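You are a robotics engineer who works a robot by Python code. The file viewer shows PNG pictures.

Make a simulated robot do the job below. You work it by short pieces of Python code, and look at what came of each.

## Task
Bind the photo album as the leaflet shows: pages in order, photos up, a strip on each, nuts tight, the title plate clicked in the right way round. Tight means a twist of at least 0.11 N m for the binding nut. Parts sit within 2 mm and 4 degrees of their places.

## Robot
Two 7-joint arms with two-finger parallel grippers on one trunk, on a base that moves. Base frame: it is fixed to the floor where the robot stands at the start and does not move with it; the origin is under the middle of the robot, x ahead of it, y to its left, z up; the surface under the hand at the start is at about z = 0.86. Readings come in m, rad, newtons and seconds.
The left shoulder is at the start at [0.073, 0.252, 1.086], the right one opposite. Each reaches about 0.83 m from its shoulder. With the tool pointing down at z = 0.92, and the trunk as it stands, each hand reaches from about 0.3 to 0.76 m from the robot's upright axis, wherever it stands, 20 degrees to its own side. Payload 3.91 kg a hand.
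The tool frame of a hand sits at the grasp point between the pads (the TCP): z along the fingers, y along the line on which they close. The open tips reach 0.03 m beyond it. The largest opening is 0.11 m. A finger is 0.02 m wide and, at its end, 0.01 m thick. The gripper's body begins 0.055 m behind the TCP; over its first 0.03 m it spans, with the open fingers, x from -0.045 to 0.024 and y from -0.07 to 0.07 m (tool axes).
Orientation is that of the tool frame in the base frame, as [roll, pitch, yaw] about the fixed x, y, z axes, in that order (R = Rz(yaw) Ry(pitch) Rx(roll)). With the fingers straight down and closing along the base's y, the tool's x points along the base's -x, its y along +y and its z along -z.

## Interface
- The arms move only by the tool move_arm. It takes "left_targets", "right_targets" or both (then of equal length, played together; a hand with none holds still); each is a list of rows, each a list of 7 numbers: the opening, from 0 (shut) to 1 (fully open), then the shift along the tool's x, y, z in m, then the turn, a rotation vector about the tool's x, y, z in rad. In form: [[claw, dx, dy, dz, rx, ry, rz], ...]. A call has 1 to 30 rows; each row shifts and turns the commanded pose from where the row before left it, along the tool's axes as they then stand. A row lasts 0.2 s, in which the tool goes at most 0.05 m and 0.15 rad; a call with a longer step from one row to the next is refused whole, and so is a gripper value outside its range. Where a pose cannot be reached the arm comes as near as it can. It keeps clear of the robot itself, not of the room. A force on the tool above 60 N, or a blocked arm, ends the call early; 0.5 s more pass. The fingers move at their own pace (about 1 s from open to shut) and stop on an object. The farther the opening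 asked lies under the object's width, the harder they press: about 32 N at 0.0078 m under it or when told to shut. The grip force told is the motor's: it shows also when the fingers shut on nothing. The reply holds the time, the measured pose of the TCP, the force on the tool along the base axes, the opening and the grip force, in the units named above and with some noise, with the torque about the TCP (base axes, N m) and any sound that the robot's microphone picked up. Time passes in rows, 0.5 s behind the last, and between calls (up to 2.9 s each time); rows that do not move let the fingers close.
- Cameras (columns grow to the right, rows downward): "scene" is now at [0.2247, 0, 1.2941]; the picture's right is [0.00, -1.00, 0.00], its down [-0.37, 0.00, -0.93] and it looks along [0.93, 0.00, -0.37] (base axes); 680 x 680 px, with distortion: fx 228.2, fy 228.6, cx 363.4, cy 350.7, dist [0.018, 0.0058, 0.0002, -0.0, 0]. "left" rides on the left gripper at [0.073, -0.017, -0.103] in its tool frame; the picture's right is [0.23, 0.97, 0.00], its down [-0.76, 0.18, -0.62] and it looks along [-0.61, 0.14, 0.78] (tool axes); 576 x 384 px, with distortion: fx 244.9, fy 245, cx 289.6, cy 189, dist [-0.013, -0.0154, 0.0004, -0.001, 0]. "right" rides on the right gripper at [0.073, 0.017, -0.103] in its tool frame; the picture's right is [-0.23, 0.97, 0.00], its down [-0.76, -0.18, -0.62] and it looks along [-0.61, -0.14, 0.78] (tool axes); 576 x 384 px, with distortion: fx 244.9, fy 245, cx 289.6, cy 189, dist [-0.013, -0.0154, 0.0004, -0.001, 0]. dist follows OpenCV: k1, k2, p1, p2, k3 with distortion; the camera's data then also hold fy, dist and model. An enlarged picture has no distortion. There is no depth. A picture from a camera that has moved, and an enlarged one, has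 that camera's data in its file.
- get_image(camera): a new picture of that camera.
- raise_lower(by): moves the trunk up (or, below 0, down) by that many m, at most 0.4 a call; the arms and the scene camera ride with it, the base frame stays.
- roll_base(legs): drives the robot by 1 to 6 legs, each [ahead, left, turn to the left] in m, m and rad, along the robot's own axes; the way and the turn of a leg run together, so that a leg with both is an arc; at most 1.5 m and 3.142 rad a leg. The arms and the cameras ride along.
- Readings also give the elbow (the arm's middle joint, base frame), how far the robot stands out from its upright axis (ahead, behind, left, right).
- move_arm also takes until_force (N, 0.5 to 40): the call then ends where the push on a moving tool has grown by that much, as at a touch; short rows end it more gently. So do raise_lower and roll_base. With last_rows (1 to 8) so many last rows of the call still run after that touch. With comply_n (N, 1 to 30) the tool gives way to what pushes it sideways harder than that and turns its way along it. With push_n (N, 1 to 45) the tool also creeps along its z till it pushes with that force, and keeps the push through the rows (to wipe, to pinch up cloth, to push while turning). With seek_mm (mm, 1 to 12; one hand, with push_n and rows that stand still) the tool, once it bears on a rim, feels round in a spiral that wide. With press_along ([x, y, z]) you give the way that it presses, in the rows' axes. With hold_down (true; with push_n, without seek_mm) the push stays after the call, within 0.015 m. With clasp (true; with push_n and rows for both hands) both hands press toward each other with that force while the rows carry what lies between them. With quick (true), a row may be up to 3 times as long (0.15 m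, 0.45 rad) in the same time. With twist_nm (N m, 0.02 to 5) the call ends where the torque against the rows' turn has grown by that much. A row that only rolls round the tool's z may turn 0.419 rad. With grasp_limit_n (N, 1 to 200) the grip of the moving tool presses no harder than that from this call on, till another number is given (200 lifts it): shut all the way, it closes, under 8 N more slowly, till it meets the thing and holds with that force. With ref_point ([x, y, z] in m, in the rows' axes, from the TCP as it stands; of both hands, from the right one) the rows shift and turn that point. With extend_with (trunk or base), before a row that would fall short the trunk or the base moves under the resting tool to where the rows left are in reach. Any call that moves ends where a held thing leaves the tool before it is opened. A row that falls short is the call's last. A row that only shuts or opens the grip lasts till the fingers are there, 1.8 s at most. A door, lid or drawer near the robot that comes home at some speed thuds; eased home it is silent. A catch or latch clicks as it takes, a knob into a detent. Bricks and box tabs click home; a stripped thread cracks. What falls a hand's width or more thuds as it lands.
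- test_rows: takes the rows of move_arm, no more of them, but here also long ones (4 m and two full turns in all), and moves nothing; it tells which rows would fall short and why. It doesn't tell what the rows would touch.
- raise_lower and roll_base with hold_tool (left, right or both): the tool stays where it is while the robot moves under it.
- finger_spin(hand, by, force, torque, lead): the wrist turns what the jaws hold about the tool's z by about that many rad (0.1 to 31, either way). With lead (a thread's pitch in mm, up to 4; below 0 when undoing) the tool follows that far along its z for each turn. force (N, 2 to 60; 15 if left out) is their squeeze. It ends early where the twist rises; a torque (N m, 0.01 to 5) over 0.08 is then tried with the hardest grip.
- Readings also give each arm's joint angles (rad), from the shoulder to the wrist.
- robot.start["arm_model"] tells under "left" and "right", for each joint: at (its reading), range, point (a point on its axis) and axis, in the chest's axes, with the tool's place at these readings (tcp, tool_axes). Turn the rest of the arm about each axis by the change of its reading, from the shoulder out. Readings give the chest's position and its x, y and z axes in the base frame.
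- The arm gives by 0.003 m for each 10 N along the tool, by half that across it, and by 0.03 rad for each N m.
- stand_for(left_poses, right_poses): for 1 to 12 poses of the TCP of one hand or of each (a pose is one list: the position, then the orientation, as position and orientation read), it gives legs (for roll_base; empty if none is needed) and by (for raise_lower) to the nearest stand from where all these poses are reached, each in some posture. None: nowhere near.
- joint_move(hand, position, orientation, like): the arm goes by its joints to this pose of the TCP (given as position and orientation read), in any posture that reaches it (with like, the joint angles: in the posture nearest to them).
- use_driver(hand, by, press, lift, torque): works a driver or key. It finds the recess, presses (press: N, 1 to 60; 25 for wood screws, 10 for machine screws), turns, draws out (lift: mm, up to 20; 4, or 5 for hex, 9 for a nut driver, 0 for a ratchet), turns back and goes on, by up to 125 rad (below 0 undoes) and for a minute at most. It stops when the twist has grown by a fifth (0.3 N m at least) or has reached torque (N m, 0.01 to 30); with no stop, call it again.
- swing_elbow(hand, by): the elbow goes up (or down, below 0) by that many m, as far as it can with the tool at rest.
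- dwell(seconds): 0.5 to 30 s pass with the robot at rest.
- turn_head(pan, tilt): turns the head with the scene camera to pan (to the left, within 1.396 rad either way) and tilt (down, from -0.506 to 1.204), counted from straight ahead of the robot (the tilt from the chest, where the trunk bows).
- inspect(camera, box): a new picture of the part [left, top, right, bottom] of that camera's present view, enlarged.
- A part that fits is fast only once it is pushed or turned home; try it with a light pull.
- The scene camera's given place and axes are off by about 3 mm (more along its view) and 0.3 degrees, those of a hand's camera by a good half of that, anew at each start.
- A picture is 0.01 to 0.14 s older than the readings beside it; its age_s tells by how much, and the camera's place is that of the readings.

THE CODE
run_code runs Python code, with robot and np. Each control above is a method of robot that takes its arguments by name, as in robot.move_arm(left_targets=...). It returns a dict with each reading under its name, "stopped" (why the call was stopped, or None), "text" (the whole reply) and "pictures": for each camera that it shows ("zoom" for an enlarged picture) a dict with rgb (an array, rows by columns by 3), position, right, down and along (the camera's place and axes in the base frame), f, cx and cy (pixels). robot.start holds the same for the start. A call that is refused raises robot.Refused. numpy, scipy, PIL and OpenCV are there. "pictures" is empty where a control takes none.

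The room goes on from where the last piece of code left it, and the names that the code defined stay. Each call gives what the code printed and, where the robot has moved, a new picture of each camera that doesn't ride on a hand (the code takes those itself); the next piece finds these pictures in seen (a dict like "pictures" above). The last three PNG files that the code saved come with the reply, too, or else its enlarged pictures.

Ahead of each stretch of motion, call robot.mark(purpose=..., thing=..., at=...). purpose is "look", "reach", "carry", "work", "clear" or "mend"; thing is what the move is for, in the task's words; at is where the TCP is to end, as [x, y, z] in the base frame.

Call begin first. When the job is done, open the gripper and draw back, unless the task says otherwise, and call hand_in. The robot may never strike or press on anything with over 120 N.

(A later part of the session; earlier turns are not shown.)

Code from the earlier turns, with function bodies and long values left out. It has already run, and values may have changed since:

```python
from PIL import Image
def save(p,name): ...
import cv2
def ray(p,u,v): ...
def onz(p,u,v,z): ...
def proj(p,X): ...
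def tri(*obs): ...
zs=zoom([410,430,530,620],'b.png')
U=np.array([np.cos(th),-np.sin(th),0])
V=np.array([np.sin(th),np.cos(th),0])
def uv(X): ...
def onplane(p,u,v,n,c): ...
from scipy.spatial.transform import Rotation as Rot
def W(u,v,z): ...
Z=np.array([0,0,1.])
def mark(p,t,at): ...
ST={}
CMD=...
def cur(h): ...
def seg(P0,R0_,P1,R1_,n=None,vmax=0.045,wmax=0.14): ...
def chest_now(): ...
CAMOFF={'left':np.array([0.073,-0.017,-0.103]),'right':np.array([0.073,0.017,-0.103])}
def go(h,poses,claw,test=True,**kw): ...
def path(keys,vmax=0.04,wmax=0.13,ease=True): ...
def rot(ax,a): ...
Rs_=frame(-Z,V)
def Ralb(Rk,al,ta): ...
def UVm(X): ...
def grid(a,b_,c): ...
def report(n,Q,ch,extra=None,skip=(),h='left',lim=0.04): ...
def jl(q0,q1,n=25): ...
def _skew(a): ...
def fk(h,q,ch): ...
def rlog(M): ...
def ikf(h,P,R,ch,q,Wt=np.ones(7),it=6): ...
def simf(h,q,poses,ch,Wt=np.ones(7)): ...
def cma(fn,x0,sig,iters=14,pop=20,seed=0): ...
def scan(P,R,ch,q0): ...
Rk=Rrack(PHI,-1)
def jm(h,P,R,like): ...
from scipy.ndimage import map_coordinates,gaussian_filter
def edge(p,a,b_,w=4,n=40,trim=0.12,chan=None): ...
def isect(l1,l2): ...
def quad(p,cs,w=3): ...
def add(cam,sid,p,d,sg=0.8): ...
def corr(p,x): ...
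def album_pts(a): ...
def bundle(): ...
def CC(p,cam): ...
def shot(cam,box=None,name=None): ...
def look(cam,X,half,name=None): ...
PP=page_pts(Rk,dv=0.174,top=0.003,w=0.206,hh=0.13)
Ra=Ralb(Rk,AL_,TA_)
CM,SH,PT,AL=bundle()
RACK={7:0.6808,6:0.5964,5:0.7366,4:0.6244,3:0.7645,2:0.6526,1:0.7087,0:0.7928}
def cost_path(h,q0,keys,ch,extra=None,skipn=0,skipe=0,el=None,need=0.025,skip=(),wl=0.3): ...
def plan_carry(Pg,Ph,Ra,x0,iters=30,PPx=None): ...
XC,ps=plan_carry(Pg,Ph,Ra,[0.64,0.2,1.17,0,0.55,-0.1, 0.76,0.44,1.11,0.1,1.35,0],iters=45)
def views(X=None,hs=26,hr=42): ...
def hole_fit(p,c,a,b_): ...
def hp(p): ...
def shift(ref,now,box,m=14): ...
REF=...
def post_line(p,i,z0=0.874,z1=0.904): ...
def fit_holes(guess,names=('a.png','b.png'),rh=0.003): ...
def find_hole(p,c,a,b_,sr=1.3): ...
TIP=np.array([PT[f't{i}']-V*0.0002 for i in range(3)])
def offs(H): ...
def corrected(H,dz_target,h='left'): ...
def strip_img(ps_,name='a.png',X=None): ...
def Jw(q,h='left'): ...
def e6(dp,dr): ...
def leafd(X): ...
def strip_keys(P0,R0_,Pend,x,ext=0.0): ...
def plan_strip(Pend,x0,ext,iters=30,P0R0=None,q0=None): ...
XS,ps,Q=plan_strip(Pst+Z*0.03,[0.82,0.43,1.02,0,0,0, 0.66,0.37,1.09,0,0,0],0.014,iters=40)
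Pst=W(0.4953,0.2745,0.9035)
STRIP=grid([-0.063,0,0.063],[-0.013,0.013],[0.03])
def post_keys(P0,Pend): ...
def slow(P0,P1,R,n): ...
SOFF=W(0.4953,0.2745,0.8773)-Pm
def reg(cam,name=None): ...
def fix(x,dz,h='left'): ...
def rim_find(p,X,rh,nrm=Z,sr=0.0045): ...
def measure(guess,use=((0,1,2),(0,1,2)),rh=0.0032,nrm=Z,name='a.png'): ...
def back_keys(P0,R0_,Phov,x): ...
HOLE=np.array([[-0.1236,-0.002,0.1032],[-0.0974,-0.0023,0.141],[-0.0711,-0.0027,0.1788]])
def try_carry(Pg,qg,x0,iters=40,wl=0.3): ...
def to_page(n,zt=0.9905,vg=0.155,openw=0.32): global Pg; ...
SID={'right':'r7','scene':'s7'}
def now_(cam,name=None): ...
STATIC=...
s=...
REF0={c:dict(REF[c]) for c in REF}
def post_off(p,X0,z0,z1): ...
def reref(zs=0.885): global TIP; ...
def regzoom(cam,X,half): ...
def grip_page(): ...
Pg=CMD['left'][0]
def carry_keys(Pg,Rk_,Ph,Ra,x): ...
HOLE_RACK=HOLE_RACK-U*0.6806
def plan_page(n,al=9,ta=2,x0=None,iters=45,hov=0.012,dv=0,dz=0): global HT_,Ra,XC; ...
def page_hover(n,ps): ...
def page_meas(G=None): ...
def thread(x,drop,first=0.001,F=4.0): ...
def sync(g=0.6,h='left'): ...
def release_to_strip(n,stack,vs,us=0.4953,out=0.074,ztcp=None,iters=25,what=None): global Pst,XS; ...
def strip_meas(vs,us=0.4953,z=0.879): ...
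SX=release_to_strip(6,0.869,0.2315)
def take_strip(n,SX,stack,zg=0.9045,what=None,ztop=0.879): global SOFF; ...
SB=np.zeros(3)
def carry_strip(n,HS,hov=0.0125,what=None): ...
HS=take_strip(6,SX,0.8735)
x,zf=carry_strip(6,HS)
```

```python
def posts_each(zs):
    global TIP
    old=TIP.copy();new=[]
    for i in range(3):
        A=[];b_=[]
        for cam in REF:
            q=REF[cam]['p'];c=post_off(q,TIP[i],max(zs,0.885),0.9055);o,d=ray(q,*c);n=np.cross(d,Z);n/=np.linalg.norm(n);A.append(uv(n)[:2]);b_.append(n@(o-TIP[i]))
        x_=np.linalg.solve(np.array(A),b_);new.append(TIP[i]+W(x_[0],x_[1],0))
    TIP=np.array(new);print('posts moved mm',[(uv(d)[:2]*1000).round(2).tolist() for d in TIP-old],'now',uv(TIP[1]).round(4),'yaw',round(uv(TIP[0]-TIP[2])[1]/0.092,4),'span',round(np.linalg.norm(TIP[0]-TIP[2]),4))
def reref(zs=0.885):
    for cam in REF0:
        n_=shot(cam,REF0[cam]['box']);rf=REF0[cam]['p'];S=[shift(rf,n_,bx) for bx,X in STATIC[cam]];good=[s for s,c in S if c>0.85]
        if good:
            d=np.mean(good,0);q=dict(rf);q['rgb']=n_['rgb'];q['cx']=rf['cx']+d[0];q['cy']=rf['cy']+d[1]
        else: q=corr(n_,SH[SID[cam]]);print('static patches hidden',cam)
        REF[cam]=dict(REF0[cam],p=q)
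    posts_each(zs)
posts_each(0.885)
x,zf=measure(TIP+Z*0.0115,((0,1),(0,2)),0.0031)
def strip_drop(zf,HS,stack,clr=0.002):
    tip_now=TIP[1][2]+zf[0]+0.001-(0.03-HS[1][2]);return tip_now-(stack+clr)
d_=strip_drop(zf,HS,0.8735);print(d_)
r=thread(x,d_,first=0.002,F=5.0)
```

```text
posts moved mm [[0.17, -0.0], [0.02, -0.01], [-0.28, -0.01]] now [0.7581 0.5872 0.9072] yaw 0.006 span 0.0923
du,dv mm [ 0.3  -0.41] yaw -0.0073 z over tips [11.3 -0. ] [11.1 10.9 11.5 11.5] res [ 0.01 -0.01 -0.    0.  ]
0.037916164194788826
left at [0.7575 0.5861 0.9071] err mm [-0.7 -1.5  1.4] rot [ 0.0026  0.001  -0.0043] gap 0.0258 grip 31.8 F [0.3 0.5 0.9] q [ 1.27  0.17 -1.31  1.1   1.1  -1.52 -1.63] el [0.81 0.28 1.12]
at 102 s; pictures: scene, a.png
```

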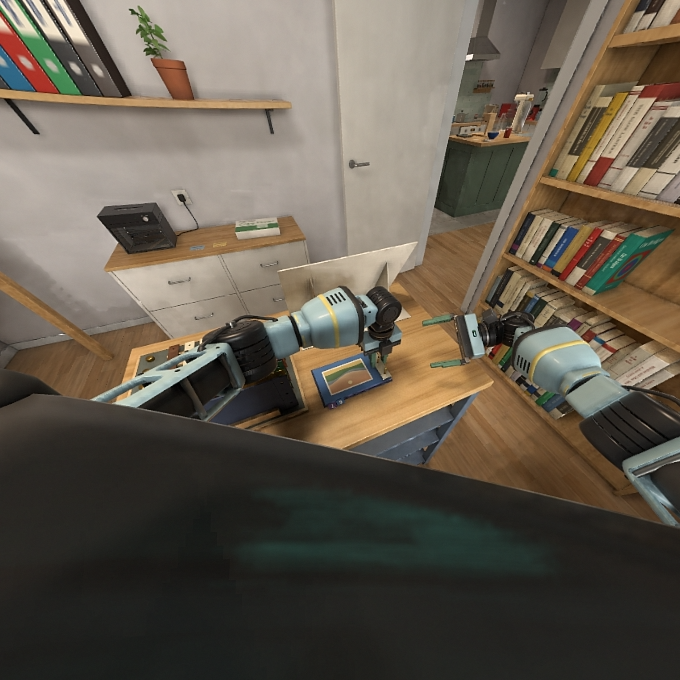

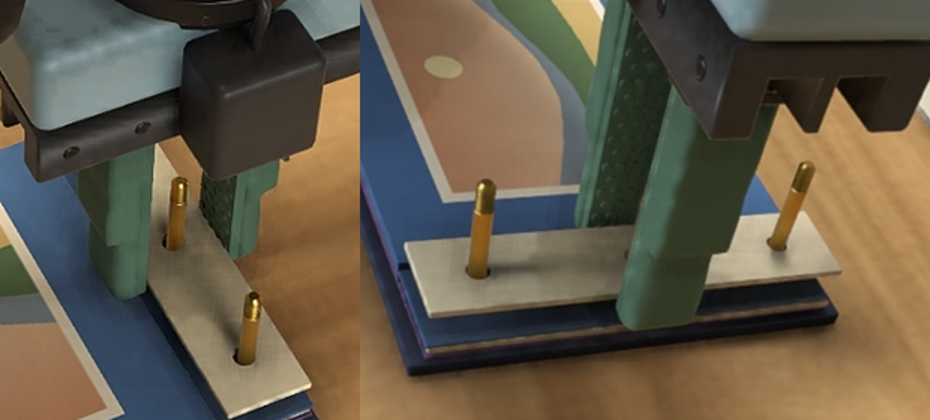

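```python
def page_edge(n,vr=0.1235,zt=0.9937,tk=0.0042):
    a=shot('left',[200,20,380,200]);im=np.log(gaussian_filter(np.asarray(a['rgb']).astype(float),(0.8,0.8,0))+20);gx=np.linalg.norm(np.gradient(im,axis=1),axis=2)
    zs=np.linspace(zt-0.04,zt-0.004,14);best=[]
    for du in np.arange(-0.006,0.00601,0.0001):
        X=np.array([proj(a,W(RACK[n]+du+s*tk/2,vr,z)) for s in(-1,1) for z in zs]);best.append((np.sqrt(map_coordinates(gx,[X[:,1],X[:,0]],order=1)).mean(),du))
    du=max(best)[1];P,R=cur('left');v_=np.ascontiguousarray(np.asarray(a['rgb']).astype(np.uint8)).copy()
    for s in(-1,1):
        for z in(zt-0.04,zt-0.02,zt): cv2.circle(v_,tuple(int(round(t_*16)) for t_ in proj(a,W(RACK[n]+du+s*tk/2,vr,z))),20,(255,255,255),-1,cv2.LINE_AA,4)
    b=reg('right');Image.fromarray(np.hstack([v_,b['rgb']]).astype(np.uint8)).save('a.png')
    print('page plane',round(RACK[n]+du,4),'tool',round(uv(P)[0],4));return RACK[n]+du-uv(P)[0]
def grip_page(du):
    P,R=CMD['left'];Pm,Rm=cur('left');d=Pg-Pm;d=d-U*(d@U)+U*du
    ps=seg(P,R,P+d,R,n=3);return go('left',ps+[ps[-1]],[0.145]*3+[0.0])
sync(0.4)
r=to_page(5);du=page_edge(5)
```

```text
plan 13 q [ 0.77  1.95 -0.94  2.19  2.18 -0.8  -1.09] el [ 0.93 -0.16  1.35] dq 0.23 min|j6| 0.8 {}
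left at [0.7577 0.5862 0.9072] err mm [-0.2 -0.7  0.9] rot [ 0.0015  0.0006 -0.0026] gap 0.0349 grip 0.0 F [ 0.2 -1.6  0.3] q [ 1.27  0.17 -1.31  1.1   1.1  -1.52 -1.63] el [0.81 0.28 1.12]
left at [0.7379 0.117  1.0411] err mm [ 1.3 -2.4 -0.2] rot [ 0.0031  0.0013 -0.0018] gap 0.016 grip 0.0 F [ 1.2 -0.2  0.4] q [ 0.92  1.98 -1.22  2.14  2.26 -0.72 -1.17] el [ 0.95 -0.17  1.34]
page plane 0.7367 tool 0.7379
at 106 s; pictures: scene, a.png
```

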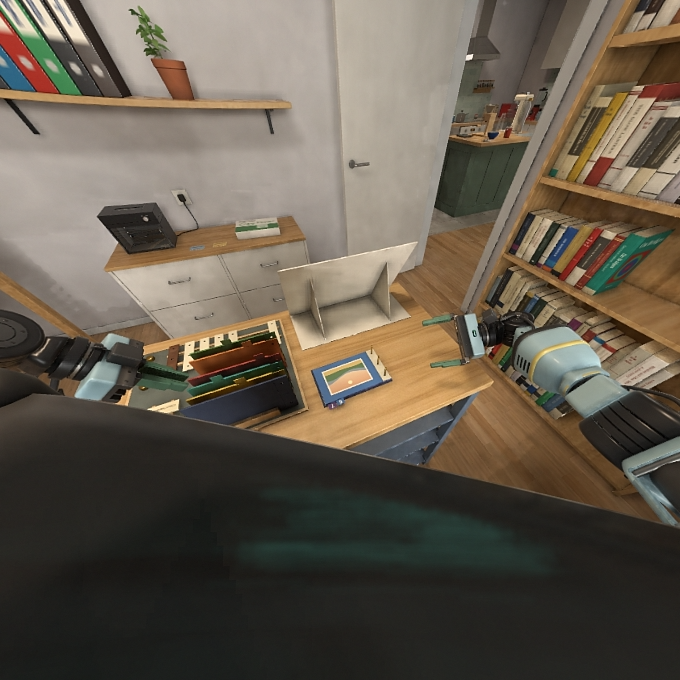

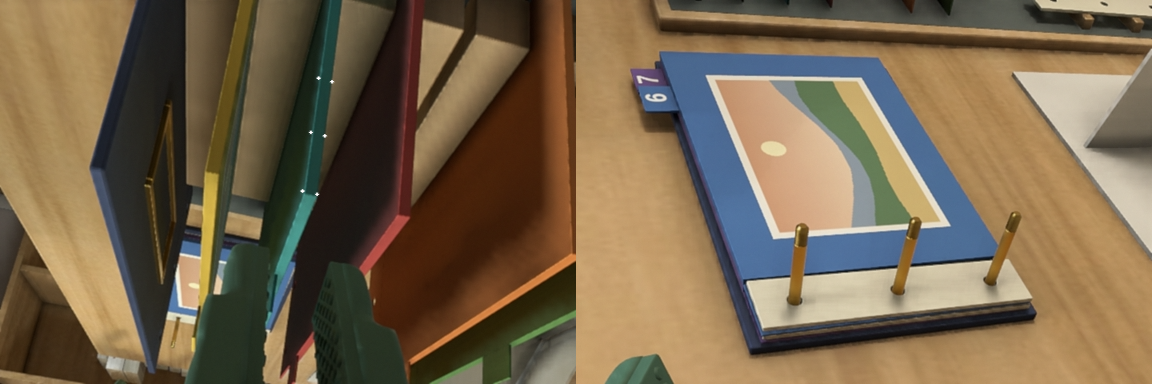

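```python
def plan_page(n,al=9,ta=2,x0=None,iters=45,hov=0.012,dv=0,dz=0,start=None,PPx=None):
    global Ra,HT_,XC
    Pg_,Rg,qg=(*CMD['left'],np.array(ST['left_joint angles'])) if start is None else start;PPx=PP if PPx is None else PPx
    HT_=np.array([Rg.T@(h_+U*RACK[n]+V*dv+Z*dz-Pg_) for h_ in HOLE_RACK]);HT_[:,1]=HOLE[:,1]
    yaw=uv(TIP[0]-TIP[2])[1]/0.092;Rn=rot(Z,yaw)@Ralb(Rk,np.radians(al),np.radians(ta))
    dl=Rn@(HT_[0]-HT_[2]);Ra=rot(Z,yaw-np.arctan2(dl@V,dl@U))@Rn
    Pend=TIP[1]+Z*hov-Ra@HT_[1];Ph=Pend+Z*0.014;ch=chest_now()
    fn=lambda x:cost_path('left',qg,carry_keys(Pg_,Rg,Ph,Ra,x),ch,PPx,skipn=4,el=lambda e,q:200*max(0,abs(e[0]-1.02)-0.08)**2,skip=[('held','posts')],need=0.028)
    bst=min((cma(fn,x_,[.025,.04,.02,.15,.2,.15]*2,iters=iters,pop=24,seed=k) for k,x_ in enumerate([XC if x0 is None else x0,[0.62,0.22,1.17,0,0.35,-0.1,0.78,0.44,1.09,0.07,1.5,-0.4]])),key=lambda t_:t_[0]);XC=bst[1]
    ps=path(carry_keys(Pg_,Rg,Ph,Ra,XC))+seg(Ph,Ra,Pend,Ra,n=2);Q,E=simf('left',qg,ps,ch)
    print(round(bst[0],2),XC.round(2),round(E,4),Q[:,3].max().round(2));report('',Q[4:],ch,PPx,lim=0.025,skip=[('held','posts')]);return ps,Q
def pre_plan(n,**kw):
    qg=simf('left',np.array(ST['left_joint angles']),seg(*CMD['left'],Pg,Rk),chest_now())[0][-1];return plan_page(n,start=(Pg,Rk,qg),**kw)
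ps,Q=pre_plan(5)
for q,(P,R) in list(zip(Q,ps))[3::2]:
    X=UVm(P+PP@R.T);print(uv(P).round(3),q.round(2),uv(fk('left',q,chest_now())[2][3]).round(2),X.min(0).round(2))
```

```text
7.94 [ 0.68  0.29  1.18 -0.02  0.52 -0.11  0.79  0.45  1.09  0.01  1.35 -0.43] 0.0003 2.45
 17 q [ 0.36  0.65 -1.14  2.14 -0.97 -1.23 -0.19] el [0.91 0.02 0.99] dq 0.32 min|j6| 0.86 {'fore2-rack': 0.02, 'hand-rack': 0.016, 'held-rack': 0.019}
[0.736 0.156 1.13 ] [ 0.95  1.99 -0.93  2.2   2.22 -0.89 -0.9 ] [ 0.95 -0.17  1.35] [0.73 0.12 1.  ]
[0.707 0.209 1.167] [ 0.86  1.85 -0.65  2.23  1.93 -0.88 -0.69] [ 0.91 -0.16  1.33] [0.67 0.18 1.04]
[0.68  0.28  1.184] [ 0.79  1.41 -0.35  2.22  1.45 -1.2  -0.48] [ 0.84 -0.11  1.23] [0.62 0.25 1.06]
[0.694 0.342 1.176] [ 0.89  1.18 -0.47  2.31  1.07 -1.29 -0.46] [ 0.81 -0.05  1.17] [0.6  0.31 1.07]
[0.733 0.405 1.148] [ 0.89  0.97 -0.67  2.42  0.64 -1.34 -0.46] [0.79 0.   1.13] [0.62 0.37 1.05]
[0.774 0.447 1.109] [ 0.81  0.83 -0.88  2.45  0.18 -1.31 -0.53] [0.81 0.03 1.08] [0.65 0.42 1.03]
[0.8   0.452 1.054] [ 0.62  0.75 -1.03  2.41 -0.35 -1.26 -0.5 ] [0.84 0.03 1.03] [0.67 0.42 1.  ]
[0.815 0.435 0.977] [ 0.4   0.67 -1.12  2.22 -0.86 -1.24 -0.29] [0.9  0.02 0.99] [0.69 0.4  0.94]
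[0.817 0.43  0.955] [ 0.36  0.65 -1.13  2.16 -0.96 -1.24 -0.21] [0.91 0.02 0.99] [0.69 0.4  0.92]
at 106 s; pictures: none, as the robot has not moved
```

```python
def page_to_hover(n,du,stack,**kw):
    reref(stack+0.004);grip_page(du);sync(0.5)
    ps,Q=plan_page(n,iters=15,**kw);return page_hover(n,ps)
x,zf=page_to_hover(5,du,0.8735)
```

```text
posts moved mm [[-0.4, -1.06], [-0.4, -1.23], [-0.41, -1.38]] now [0.7577 0.586  0.9072] yaw 0.0095 span 0.0923
left at [0.7359 0.1558 0.9895] err mm [ 0.5 -1.6 -1.2] rot [ 0.0031 -0.0013  0.0024] gap 0.0036 grip 32.3 F [0.1 0.8 0.1] q [ 0.81  1.82 -1.21  2.13  2.06 -0.58 -1.01] el [ 0.91 -0.16  1.31]
8.01 [ 0.68  0.29  1.18 -0.02  0.52 -0.11  0.79  0.45  1.09  0.01  1.35 -0.43] 0.0003 2.45
 17 q [ 0.37  0.65 -1.15  2.13 -0.97 -1.24 -0.19] el [0.91 0.02 0.99] dq 0.32 min|j6| 0.87 {'fore2-rack': 0.019, 'hand-rack': 0.016, 'held-rack': 0.019}
left at [0.818  0.4291 0.9465] err mm [ 1.  -1.6 -1.7] rot [-0.0072 -0.0026 -0.0045] gap 0.0036 grip 32.2 F [ 0.2  0.1 -0.6] q [ 0.4   0.66 -1.19  2.14 -0.95 -1.27 -0.18] el [0.9  0.02 0.99]
du,dv mm [ 0.86 -0.24] yaw 0.0012 z over tips [9.5 1.9] [11.3  9.4  7.4 11.3 10.1  7.6] res [ 0.02 -0.   -0.05 -0.11  0.07  0.04]
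at 112 s; pictures: scene, a.png
```

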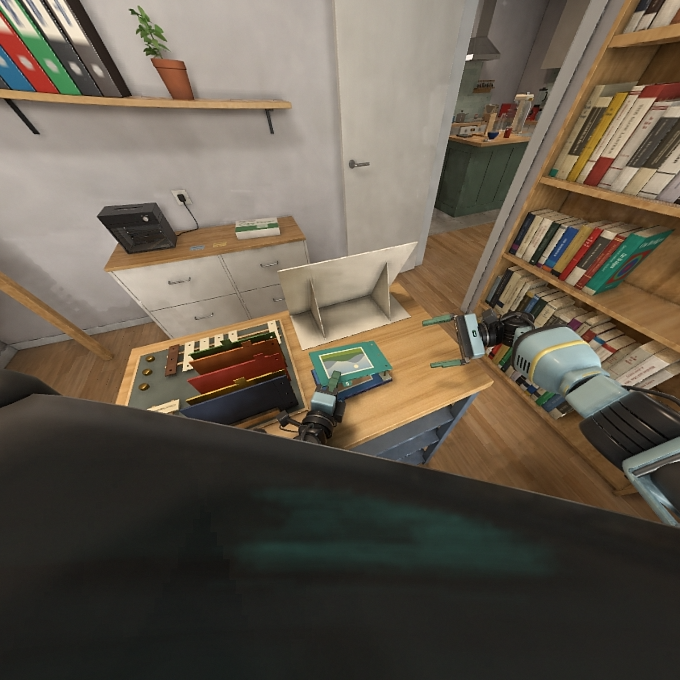

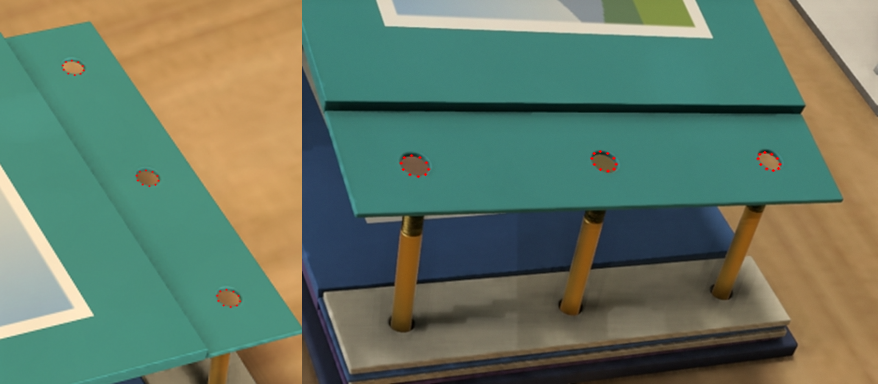

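```python
def page_drop(zf,hz): return TIP[1][2]+zf[0]-hz
r=thread(x,page_drop(zf,0.8875),first=0.003)
```

```text
left at [0.816  0.4308 0.918 ] err mm [ 0.1  0.  -1. ] rot [-0.0072 -0.0026 -0.0033] gap 0.0036 grip 31.9 F [ 0.5 -0.6 -0.4] q [ 0.38  0.65 -1.2   2.05 -1.01 -1.23 -0.1 ] el [0.91 0.03 0.98]
at 114 s; pictures: scene, a.png
```

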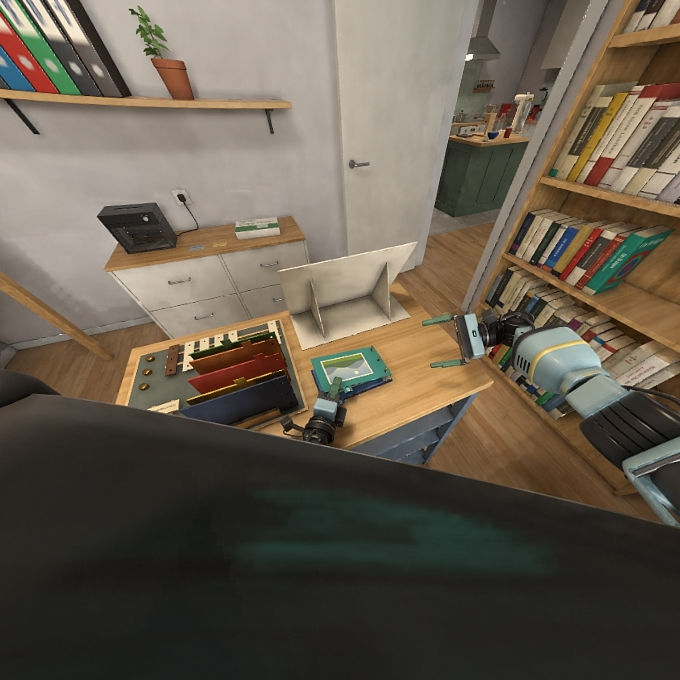

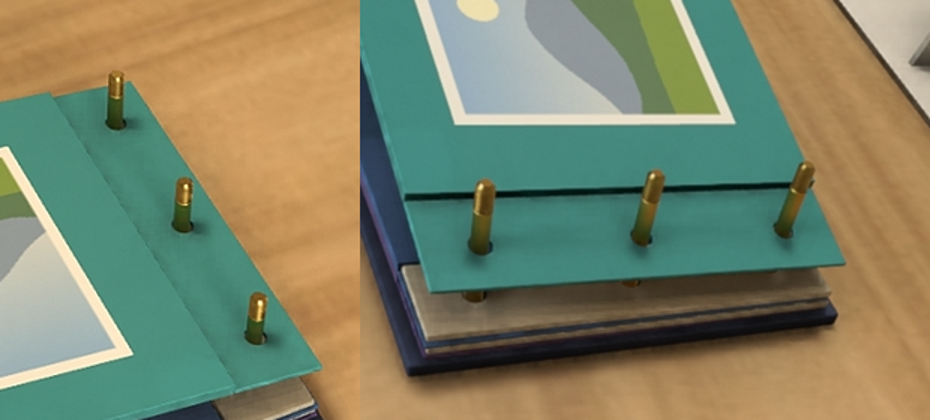

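```python
SX=release_to_strip(5,0.8735,0.188)
```

```text
gap 0.0508
7.29 [ 0.804  0.416  1.032  0.04  -0.013  0.099  0.654  0.324  1.082  0.184  0.361  0.098]
0.0003 2.46 21 q [ 1.15  0.87 -1.03  0.89  1.24 -1.42 -2.58] el [0.77 0.05 1.15] dq 0.25 min|j6| 0.99 {'fore2-rack': 0.023, 'hand-rack': 0.025, 'held-table': 0.011}
left at [0.8787 0.3894 0.918 ] err mm [ 1.6  0.3 -0.4] rot [-0.0017  0.0042  0.0011] gap 0.0505 grip 0.1 F [0.8 0.1 0.1] q [ 0.24  0.69 -1.28  2.17 -1.18 -1.34 -0.1 ] el [ 0.93 -0.01  0.99]
left at [0.4978 0.1884 0.9304] err mm [ 2.5  0.4 -0.1] rot [-0.0026 -0.001  -0.0021] gap 0.0316 grip 0.0 F [ 0.3 -0.6  0.3] q [ 1.18  0.91 -1.03  0.97  1.25 -1.48 -2.54] el [0.77 0.04 1.16]
strip holes [[0.541, 0.1874, 0.879], [0.4948, 0.1874, 0.879], [0.4487, 0.1872, 0.879]] tool [0.4978 0.1884 0.9304]
at 121 s; pictures: scene, a.png
```

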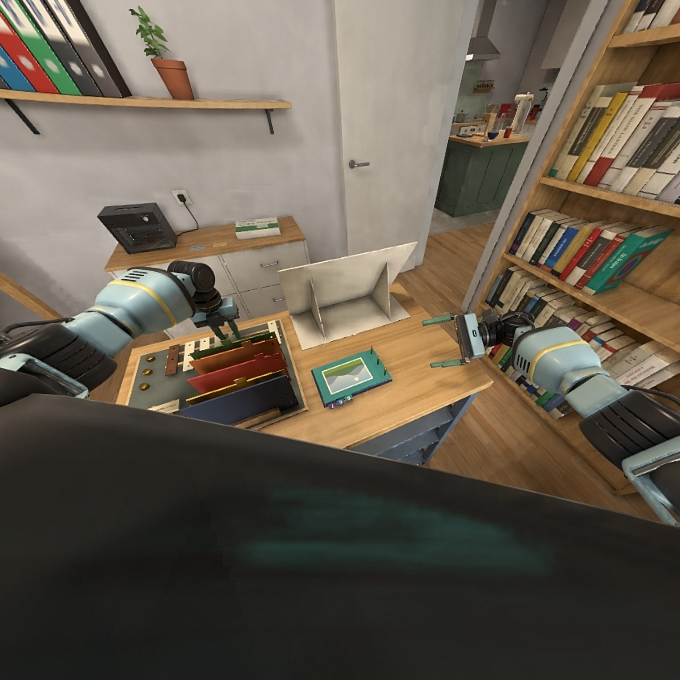

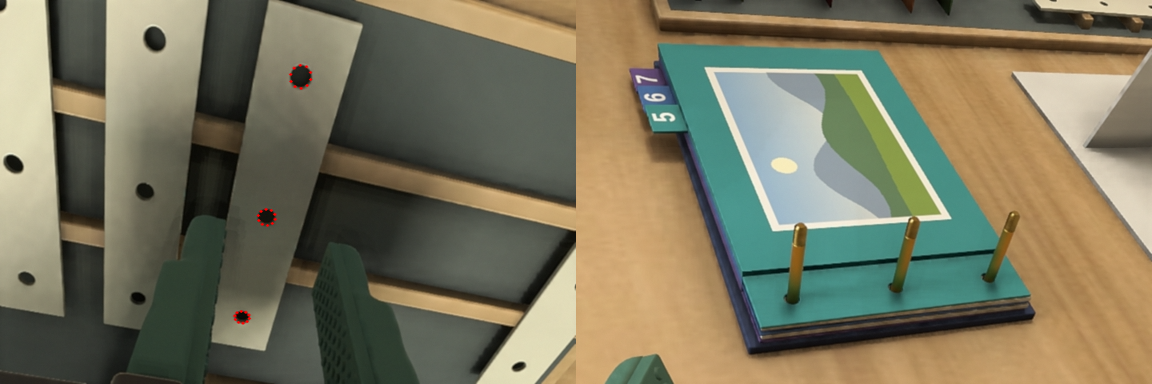

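```python
PH=np.array([uv(onz(s,*q,0.869)-PT['b1'])[:2] for q in [(115,290),(382,196),(464,337),(181,447)]])-[0.0008,-0.0005]
def stack_top(zg):
    ps_=[reg('scene'),reg('right')];yaw=uv(TIP[0]-TIP[2])[1]/0.092;G=[TIP[1]*[1,1,0]+rot(Z,yaw)@W(a_,b_,zg) for a_,b_ in PH]
    cs=[quad(p,[proj(p,X) for X in G],w=3) for p in ps_];X=np.array([tri((ps_[0],*cs[0][i]),(ps_[1],*cs[1][i]))[0] for i in range(4)])
    Y=np.array([uv(rot(Z,-yaw)@(x_-TIP[1])) for x_ in X]);print('photo z',X[:,2].round(4),'centre mm',(Y[:,:2].mean(0)*1000).round(2),'yaw',round(-((Y[1]+Y[2])-(Y[0]+Y[3]))[0]/((Y[1]+Y[2])-(Y[0]+Y[3]))[1],4));return X[:,2].mean()
reref(0.882);zs=stack_top(0.878)
HS=take_strip(5,SX,zs)
SB=np.array([0,0,-0.004])
x,zf=carry_strip(5,HS)
```

```text
Traceback (most recent call last):
  File "code89", line 2, in <module>
    PH=np.array([uv(onz(s,*q,0.869)-PT['b1'])[:2] for q in [(115,290),(382,196),(464,337),(181,447)]])-[0.0008,-0.0005]
                    ~~~^^^^^^^^^^^^
  File "code3", line 14, in onz
    o,d=ray(p,u,v); return o+d*(z-o[2])/d[2]
        ~~~^^^^^^^
  File "code3", line 10, in ray
    q=[(u-p['cx'])/p['f'],(v-p['cy'])/p.get('fy',p['f'])]
          ~^^^^^^
IndexError: only integers, slices (`:`), ellipsis (`...`), numpy.newaxis (`None`) and integer or boolean arrays are valid indices
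at 121 s; pictures: none, as the robot has not moved
```

```python
PH=np.array([uv(onz(REF0['scene']['p'],*q,0.869)-PT['b1'])[:2] for q in [(115,290),(382,196),(464,337),(181,447)]])-[0.0008,-0.0008]
def stack_top(zg):
    ps_=[reg('scene'),reg('right')];yaw=uv(TIP[0]-TIP[2])[1]/0.092;G=[TIP[1]*[1,1,0]+rot(Z,yaw)@W(a_,b_,zg) for a_,b_ in PH]
    cs=[quad(p,[proj(p,X) for X in G],w=3) for p in ps_];X=np.array([tri((ps_[0],*cs[0][i]),(ps_[1],*cs[1][i]))[0] for i in range(4)])
    Y=np.array([uv(rot(Z,-yaw)@(x_-TIP[1])) for x_ in X]);print('photo z',X[:,2].round(4),'centre mm',(Y[:,:2].mean(0)*1000).round(2),'yaw',round(-((Y[1]+Y[2])-(Y[0]+Y[3]))[0]/((Y[1]+Y[2])-(Y[0]+Y[3]))[1],4));return X[:,2].mean()
reref(0.882);zs=stack_top(0.878)
HS=take_strip(5,SX,0.878)
SB=np.array([0,0,-0.004])
x,zf=carry_strip(5,HS)
```

```text
posts moved mm [[0.35, -0.28], [0.41, -0.29], [0.46, -0.27]] now [0.7581 0.5857 0.9072] yaw 0.0093 span 0.0922
photo z [0.8768 0.8787 0.8787 0.8767] centre mm [   2.74 -103.87] yaw 0.0029
posts moved mm [[-0.02, 0.01], [-0.0, 0.01], [-0.01, -0.0]] now [0.7581 0.5857 0.9072] yaw 0.0094 span 0.0921
left at [0.4946 0.1875 0.9037] err mm [ 2.3  0.5 -0.9] rot [-0.0026 -0.001  -0.0001] gap 0.0262 grip 31.7 F [ 0.6 -1.1 -0.1] q [ 1.15  0.87 -1.03  0.89  1.24 -1.43 -2.58] el [0.77 0.05 1.15]
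in hand mm [[-47.4, 2.5, 24.8], [-1.3, 2.8, 24.8], [44.6, 3.1, 24.8]]
plan 15 q [ 1.31  0.21 -1.2   1.23  1.1  -1.69 -1.59] el [0.8  0.27 1.14] dq 0.16 min|j6| 1.63 {'held-rack': 0.012}
left at [0.7568 0.5832 0.946 ] err mm [-0.   0.3  1.5] rot [ 0.0026  0.     -0.0018] gap 0.0261 grip 32.2 F [-0.7  1.3  0. ] q [ 1.33  0.2  -1.31  1.17  1.16 -1.58 -1.59] el [0.8  0.27 1.14]
du,dv mm [-1.69 -1.44] yaw -0.0012 z over tips [12.6  0. ] [12.8 12.1 12.6 12.8] res [ 0.02 -0.02 -0.01  0.01]
at 127 s; pictures: scene, a.png
```

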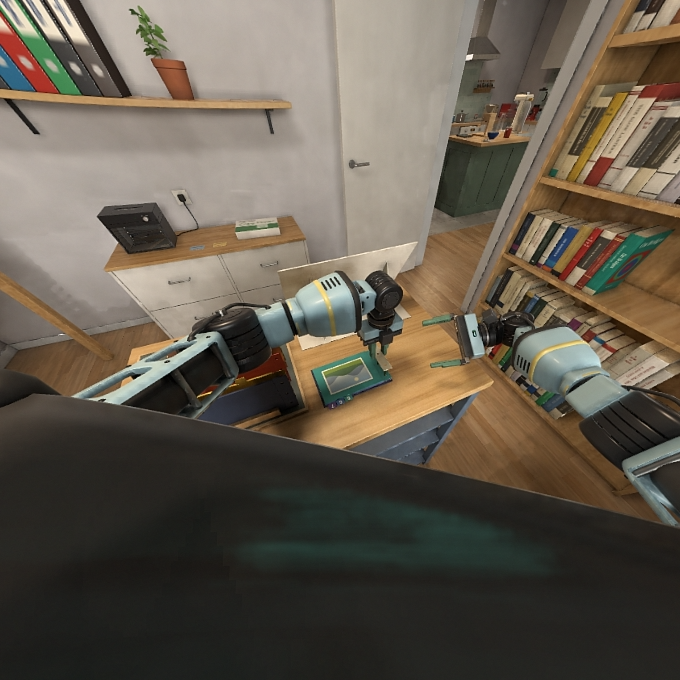

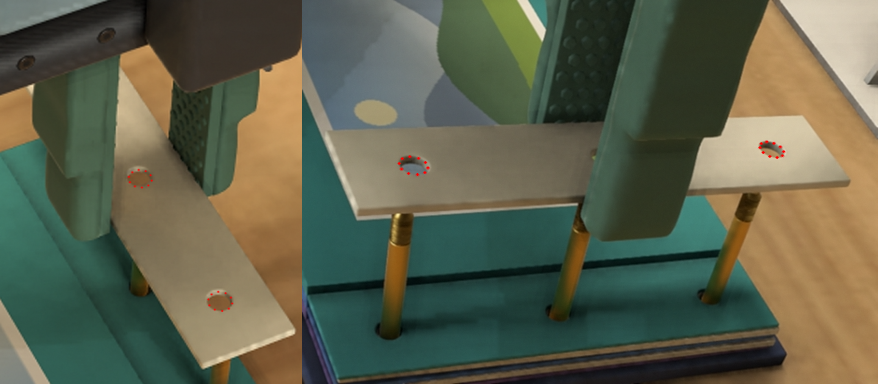

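```python
MOUNT={'left':np.array([[0.2268,0.9739,0],[-0.7615,0.1773,-0.6235],[-0.6072,0.1414,0.7819]]).T}
def lshot(box,name=None):
    """left picture with the camera placed rigidly on the commanded tool pose"""
    p=dict(robot.inspect(camera='left',box=[int(b_) for b_ in box])['pictures']['zoom']);P,R=CMD['left']
    p['position']=P+R@CAMOFF['left'];p['right'],p['down'],p['along']=(R@MOUNT['left']).T
    if name:save(p,name)
    return corr(p,CM['left'])
a=lshot([150,20,450,220]);P,R=CMD['left'];print([(R.T@(onplane(a,*rim_find(a,P+U*0.046*(1-i)-Z*0.0245,0.0031,sr=0.006)[0],R[:,2],R[:,2]@P+0.0245)-P)*1000).round(1) for i in range(3)])
r=thread(x+np.array([0,-0.0004,0]),strip_drop(zf,HS,0.879),first=0.002,F=5.0)
```

```text
[array([-45.7,   1.1,  24.5]), array([ 0.3,  1.1, 24.5]), array([46.5,  1.4, 24.5])]
left at [0.7587 0.5846 0.9105] err mm [ 0.2 -0.1  0.6] rot [ 0.0046 -0.0009  0.002 ] gap 0.0261 grip 31.8 F [ 0.1 -0.1 -0.3] q [ 1.29  0.18 -1.33  1.11  1.13 -1.52 -1.61] el [0.8  0.28 1.13]
at 129 s; pictures: scene, a.png
```

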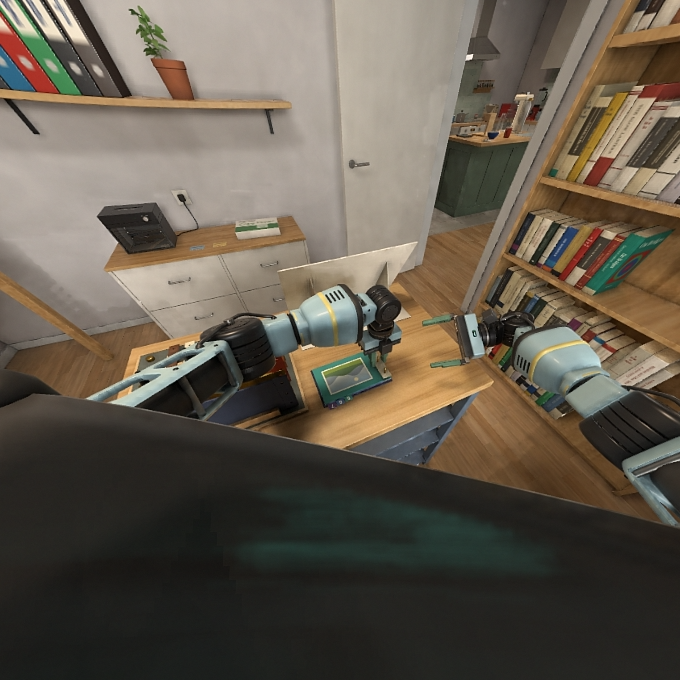

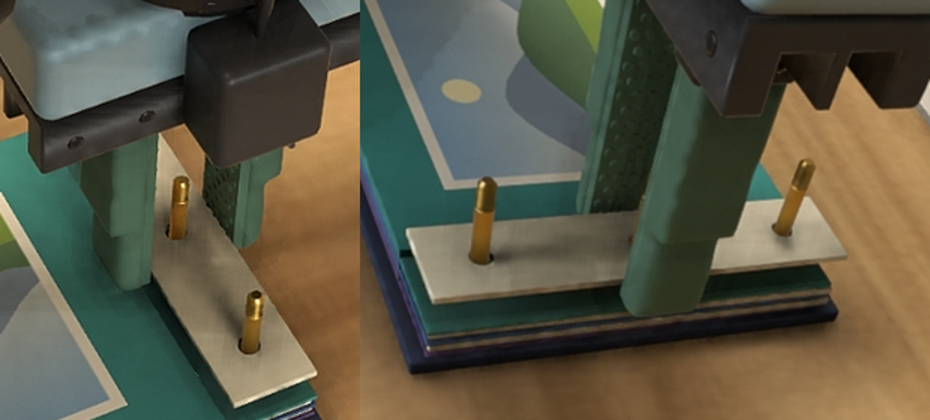

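```python
CAMOFF['left']=np.array([0.073,-0.0179,-0.103])
def page_edge(n,vr=0.1235,zt=0.9937,tk=0.0042):
    a=lshot([200,20,380,200]);im=np.log(gaussian_filter(np.asarray(a['rgb']).astype(float),(0.8,0.8,0))+20);gx=np.linalg.norm(np.gradient(im,axis=1),axis=2)
    zs=np.linspace(zt-0.04,zt-0.004,14);best=[]
    for du in np.arange(-0.007,0.00701,0.0001):
        X=np.array([proj(a,W(RACK[n]+du+s*tk/2,vr,z)) for s in(-1,1) for z in zs]);best.append((np.sqrt(map_coordinates(gx,[X[:,1],X[:,0]],order=1)).mean(),du))
    du=max(best)[1];P,R=CMD['left'];v_=np.ascontiguousarray(np.asarray(a['rgb']).astype(np.uint8)).copy()
    for s in(-1,1):
        for z in(zt-0.04,zt-0.02,zt): cv2.circle(v_,tuple(int(round(t_*16)) for t_ in proj(a,W(RACK[n]+du+s*tk/2,vr,z))),20,(255,255,255),-1,cv2.LINE_AA,4)
    b=reg('right');Image.fromarray(np.hstack([v_,b['rgb']]).astype(np.uint8)).save('a.png')
    print('page plane minus tool',round(RACK[n]+du-uv(P)[0],4),'by reading',round(RACK[n]-uv(cur('left')[0])[0],4));return RACK[n]+du-uv(P)[0]
def strip_meas(vs,us=0.4953,z=0.879):
    a=lshot([150,20,450,220]);P,R=CMD['left'];im=np.ascontiguousarray(np.asarray(a['rgb']).astype(np.uint8)).copy();cs=[]
    for i in range(3):
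        c,ring,sc=rim_find(a,W(us+0.046*(1-i),vs,z),0.0031,sr=0.007);cs.append(c)
        for w_ in ring[::4]: cv2.circle(im,tuple(int(round(t_*16)) for t_ in c+w_),14,(255,0,0),-1,cv2.LINE_AA,4)
    zz=np.arange(z-0.006,z+0.006,0.0001);z2=zz[np.argmin([abs(np.linalg.norm(onz(a,*cs[0],t_)-onz(a,*cs[2],t_))-0.092) for t_ in zz])]
    X=np.array([uv(onz(a,*c,z2)) for c in cs]);print('strip holes',X.round(4).tolist(),'tool',uv(P).round(4))
    b=reg('right');Image.fromarray(np.hstack([im,b['rgb']]).astype(np.uint8)).save('a.png');return X
def take_strip(n,SX,stack,below=0.0245):
    reref(stack+0.004)
    P,R=CMD['left'];d=W(SX[1][0],SX[1][1],SX[1][2]+below)-P
    ps=seg(P,R,P+d-Z*d[2]*0.5,R,n=1)+seg(P+d-Z*d[2]*0.5,R,P+d,R,n=2)
    r=go('left',ps+[ps[-1]],[0.29]*3+[0.0])
    a=lshot([150,20,450,220]);Pm,Rm=CMD['left'];cs=[rim_find(a,Pm+U*0.046*(1-i)-Z*below,0.0031,sr=0.006)[0] for i in range(3)]
    ds=np.arange(0.018,0.034,0.0001);L_=[np.linalg.norm(onplane(a,*cs[0],Rm[:,2],Rm[:,2]@Pm+dd)-onplane(a,*cs[2],Rm[:,2],Rm[:,2]@Pm+dd)) for dd in ds];dd=ds[np.argmin(np.abs(np.array(L_)-0.092))]
    HS=np.array([Rm.T@(onplane(a,*c,Rm[:,2],Rm[:,2]@Pm+dd)-Pm) for c in cs]);print('in hand mm',(HS*1000).round(1).tolist());return HS
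sync(0.4)
r=to_page(4);du=page_edge(4)
ps,Q=pre_plan(4)
```

```text
plan 13 q [ 0.8   1.61 -0.76  1.74  2.06 -1.14 -1.12] el [ 0.86 -0.13  1.26] dq 0.13 min|j6| 1.14 {}
left at [0.7585 0.5845 0.9103] err mm [-0.1 -0.2  0.1] rot [ 0.0028 -0.0005  0.0012] gap 0.0347 grip 0.0 F [-0.1 -0.2 -0.2] q [ 1.29  0.18 -1.33  1.11  1.13 -1.52 -1.61] el [0.8  0.28 1.13]
left at [0.6259 0.118  1.0396] err mm [ 1.5 -1.5 -1.7] rot [0.0021 0.0054 0.0041] gap 0.0161 grip 0.1 F [ 0.1 -0.3 -0.6] q [ 0.78  1.71 -0.93  1.71  2.24 -0.96 -1.2 ] el [ 0.88 -0.14  1.28]
page plane minus tool -0.0002 by reading -0.0015
8.07 [ 0.59  0.22  1.17  0.02  0.2  -0.15  0.78  0.44  1.08  0.03  1.56 -0.48] 0.0001 2.45
 19 q [ 0.31  0.63 -1.09  2.14 -0.99 -1.2  -0.22] el [0.92 0.02 0.98] dq 0.24 min|j6| 1.01 {'fore2-rack': 0.023, 'hand-rack': 0.01, 'held-rack': 0.021}
at 134 s; pictures: scene, a.png
```

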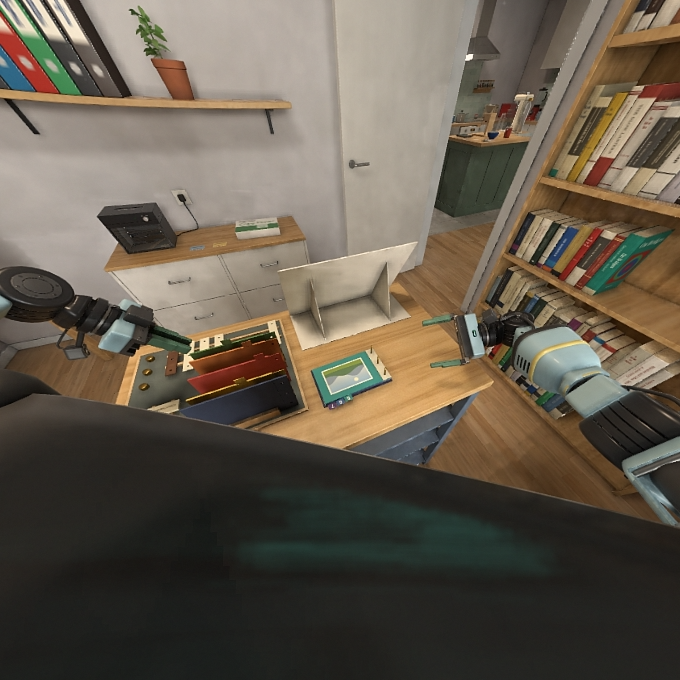

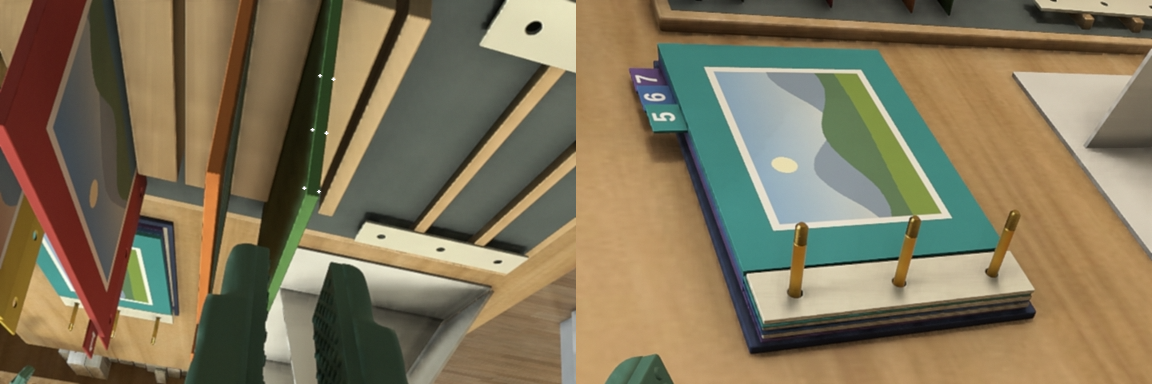

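```python
x,zf=page_to_hover(4,du,0.880)
```

```text
posts moved mm [[-0.33, -0.35], [-0.41, -0.5], [-0.47, -0.69]] now [0.7577 0.5852 0.9072] yaw 0.0131 span 0.0923
left at [0.6244 0.1546 0.9904] err mm [ 0.2 -1.9 -1.8] rot [-0.0009  0.0021 -0.0002] gap 0.0033 grip 31.8 F [ 0.6  0.1 -0.5] q [ 0.74  1.58 -0.94  1.7   2.1  -0.88 -1.12] el [ 0.86 -0.13  1.25]
7.93 [ 0.59  0.22  1.17  0.02  0.2  -0.15  0.78  0.44  1.08  0.03  1.56 -0.48] 0.0001 2.45
 19 q [ 0.31  0.63 -1.09  2.14 -0.99 -1.2  -0.22] el [0.92 0.02 0.98] dq 0.24 min|j6| 1.01 {'fore2-rack': 0.023, 'hand-rack': 0.011, 'held-rack': 0.021}
left at [0.8178 0.4313 0.9502] err mm [-1.   2.3  1.8] rot [-0.0014 -0.003  -0.0054] gap 0.0033 grip 32.1 F [-0.8 -0.  -0.9] q [ 0.36  0.65 -1.14  2.15 -0.96 -1.24 -0.2 ] el [0.91 0.02 0.98]
du,dv mm [-0.83  1.96] yaw -0.0019 z over tips [13.6  1.9] [15.3 13.4 11.4 15.4 14.2 11.8] res [-0.01  0.03 -0.03 -0.1   0.12 -0.02]
at 140 s; pictures: scene, a.png
```

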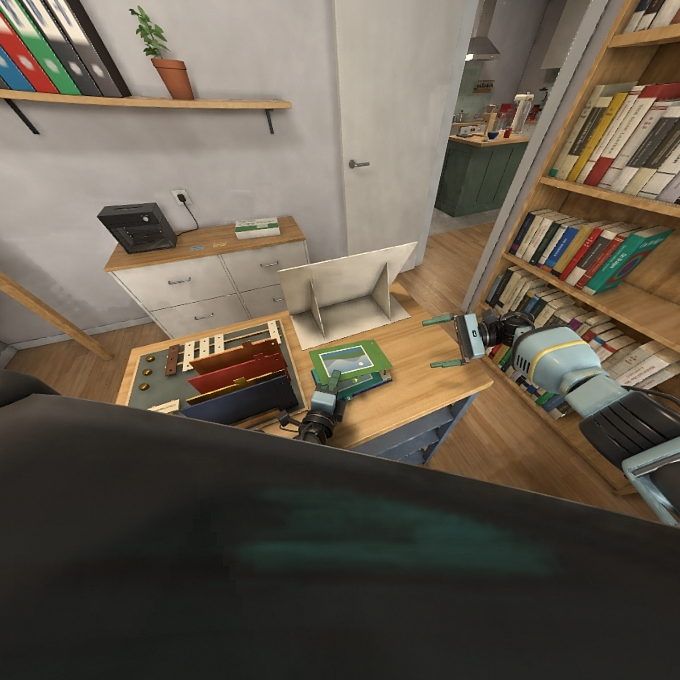

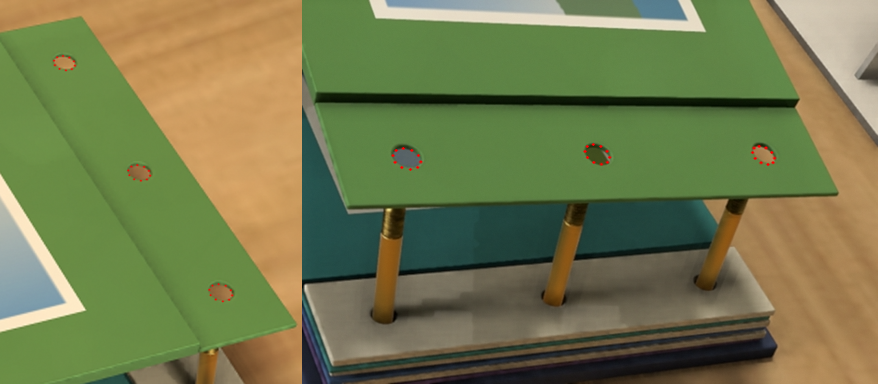

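```python
r=thread(x,page_drop(zf,0.8885),first=0.004)
```

```text
left at [0.8196 0.427  0.9164] err mm [-0.3 -0.2  0.2] rot [ 0.0014 -0.0025 -0.0005] gap 0.0033 grip 32.1 F [-0.   0.1 -1. ] q [ 0.33  0.63 -1.16  2.05 -1.04 -1.21 -0.11] el [0.92 0.02 0.98]
at 142 s; pictures: scene, a.png
```

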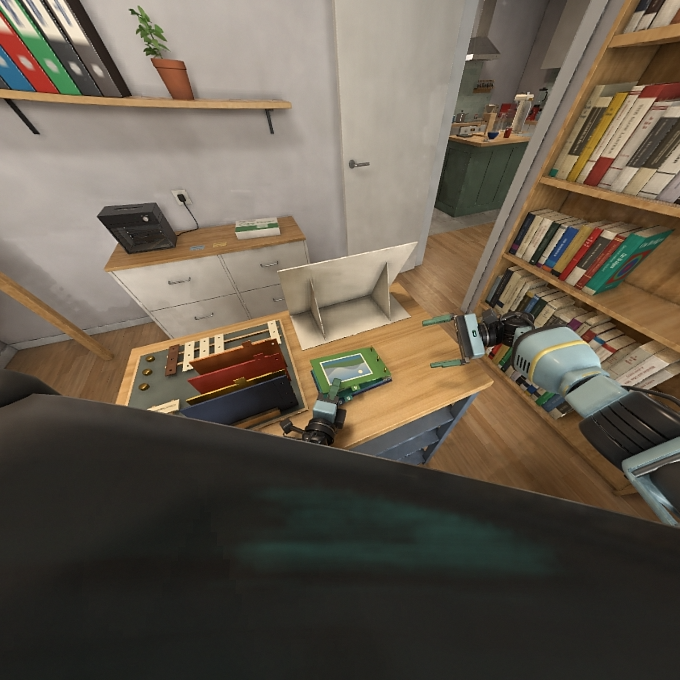

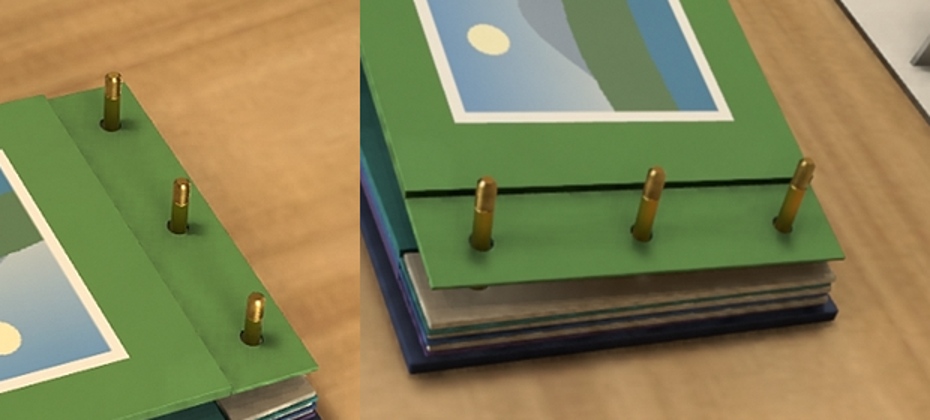

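```python
SX=release_to_strip(4,0.8772,0.1445)
```

```text
gap 0.0392
7.43 [0.805 0.42  1.029 0.038 0.024 0.064 0.653 0.322 1.091 0.175 0.43  0.153]
0.0003 2.44 21 q [ 1.09  0.94 -0.97  0.91  1.25 -1.42 -2.64] el [0.77 0.03 1.15] dq 0.26 min|j6| 1.0 {'fore2-rack': 0.022, 'hand-rack': 0.025, 'held-table': 0.011}
left at [0.8812 0.3863 0.9162] err mm [-0.   0.4 -0.1] rot [ 0.0006 -0.001  -0.0012] gap 0.0394 grip 0.1 F [ 0.4 -0.6  0.6] q [ 0.2   0.67 -1.24  2.16 -1.19 -1.31 -0.1 ] el [ 0.94 -0.01  0.98]
left at [0.4973 0.1444 0.9327] err mm [ 2.  -0.1  2.2] rot [ 0.0026 -0.001  -0.0011] gap 0.0325 grip 0.1 F [-1.  -0.3  0.2] q [ 1.12  0.99 -0.96  0.99  1.26 -1.48 -2.61] el [0.78 0.01 1.16]
strip holes [[0.5384, 0.1434, 0.8769], [0.4925, 0.1434, 0.8769], [0.4464, 0.1433, 0.8769]] tool [0.4953 0.1445 0.9305]
at 149 s; pictures: scene, a.png
```

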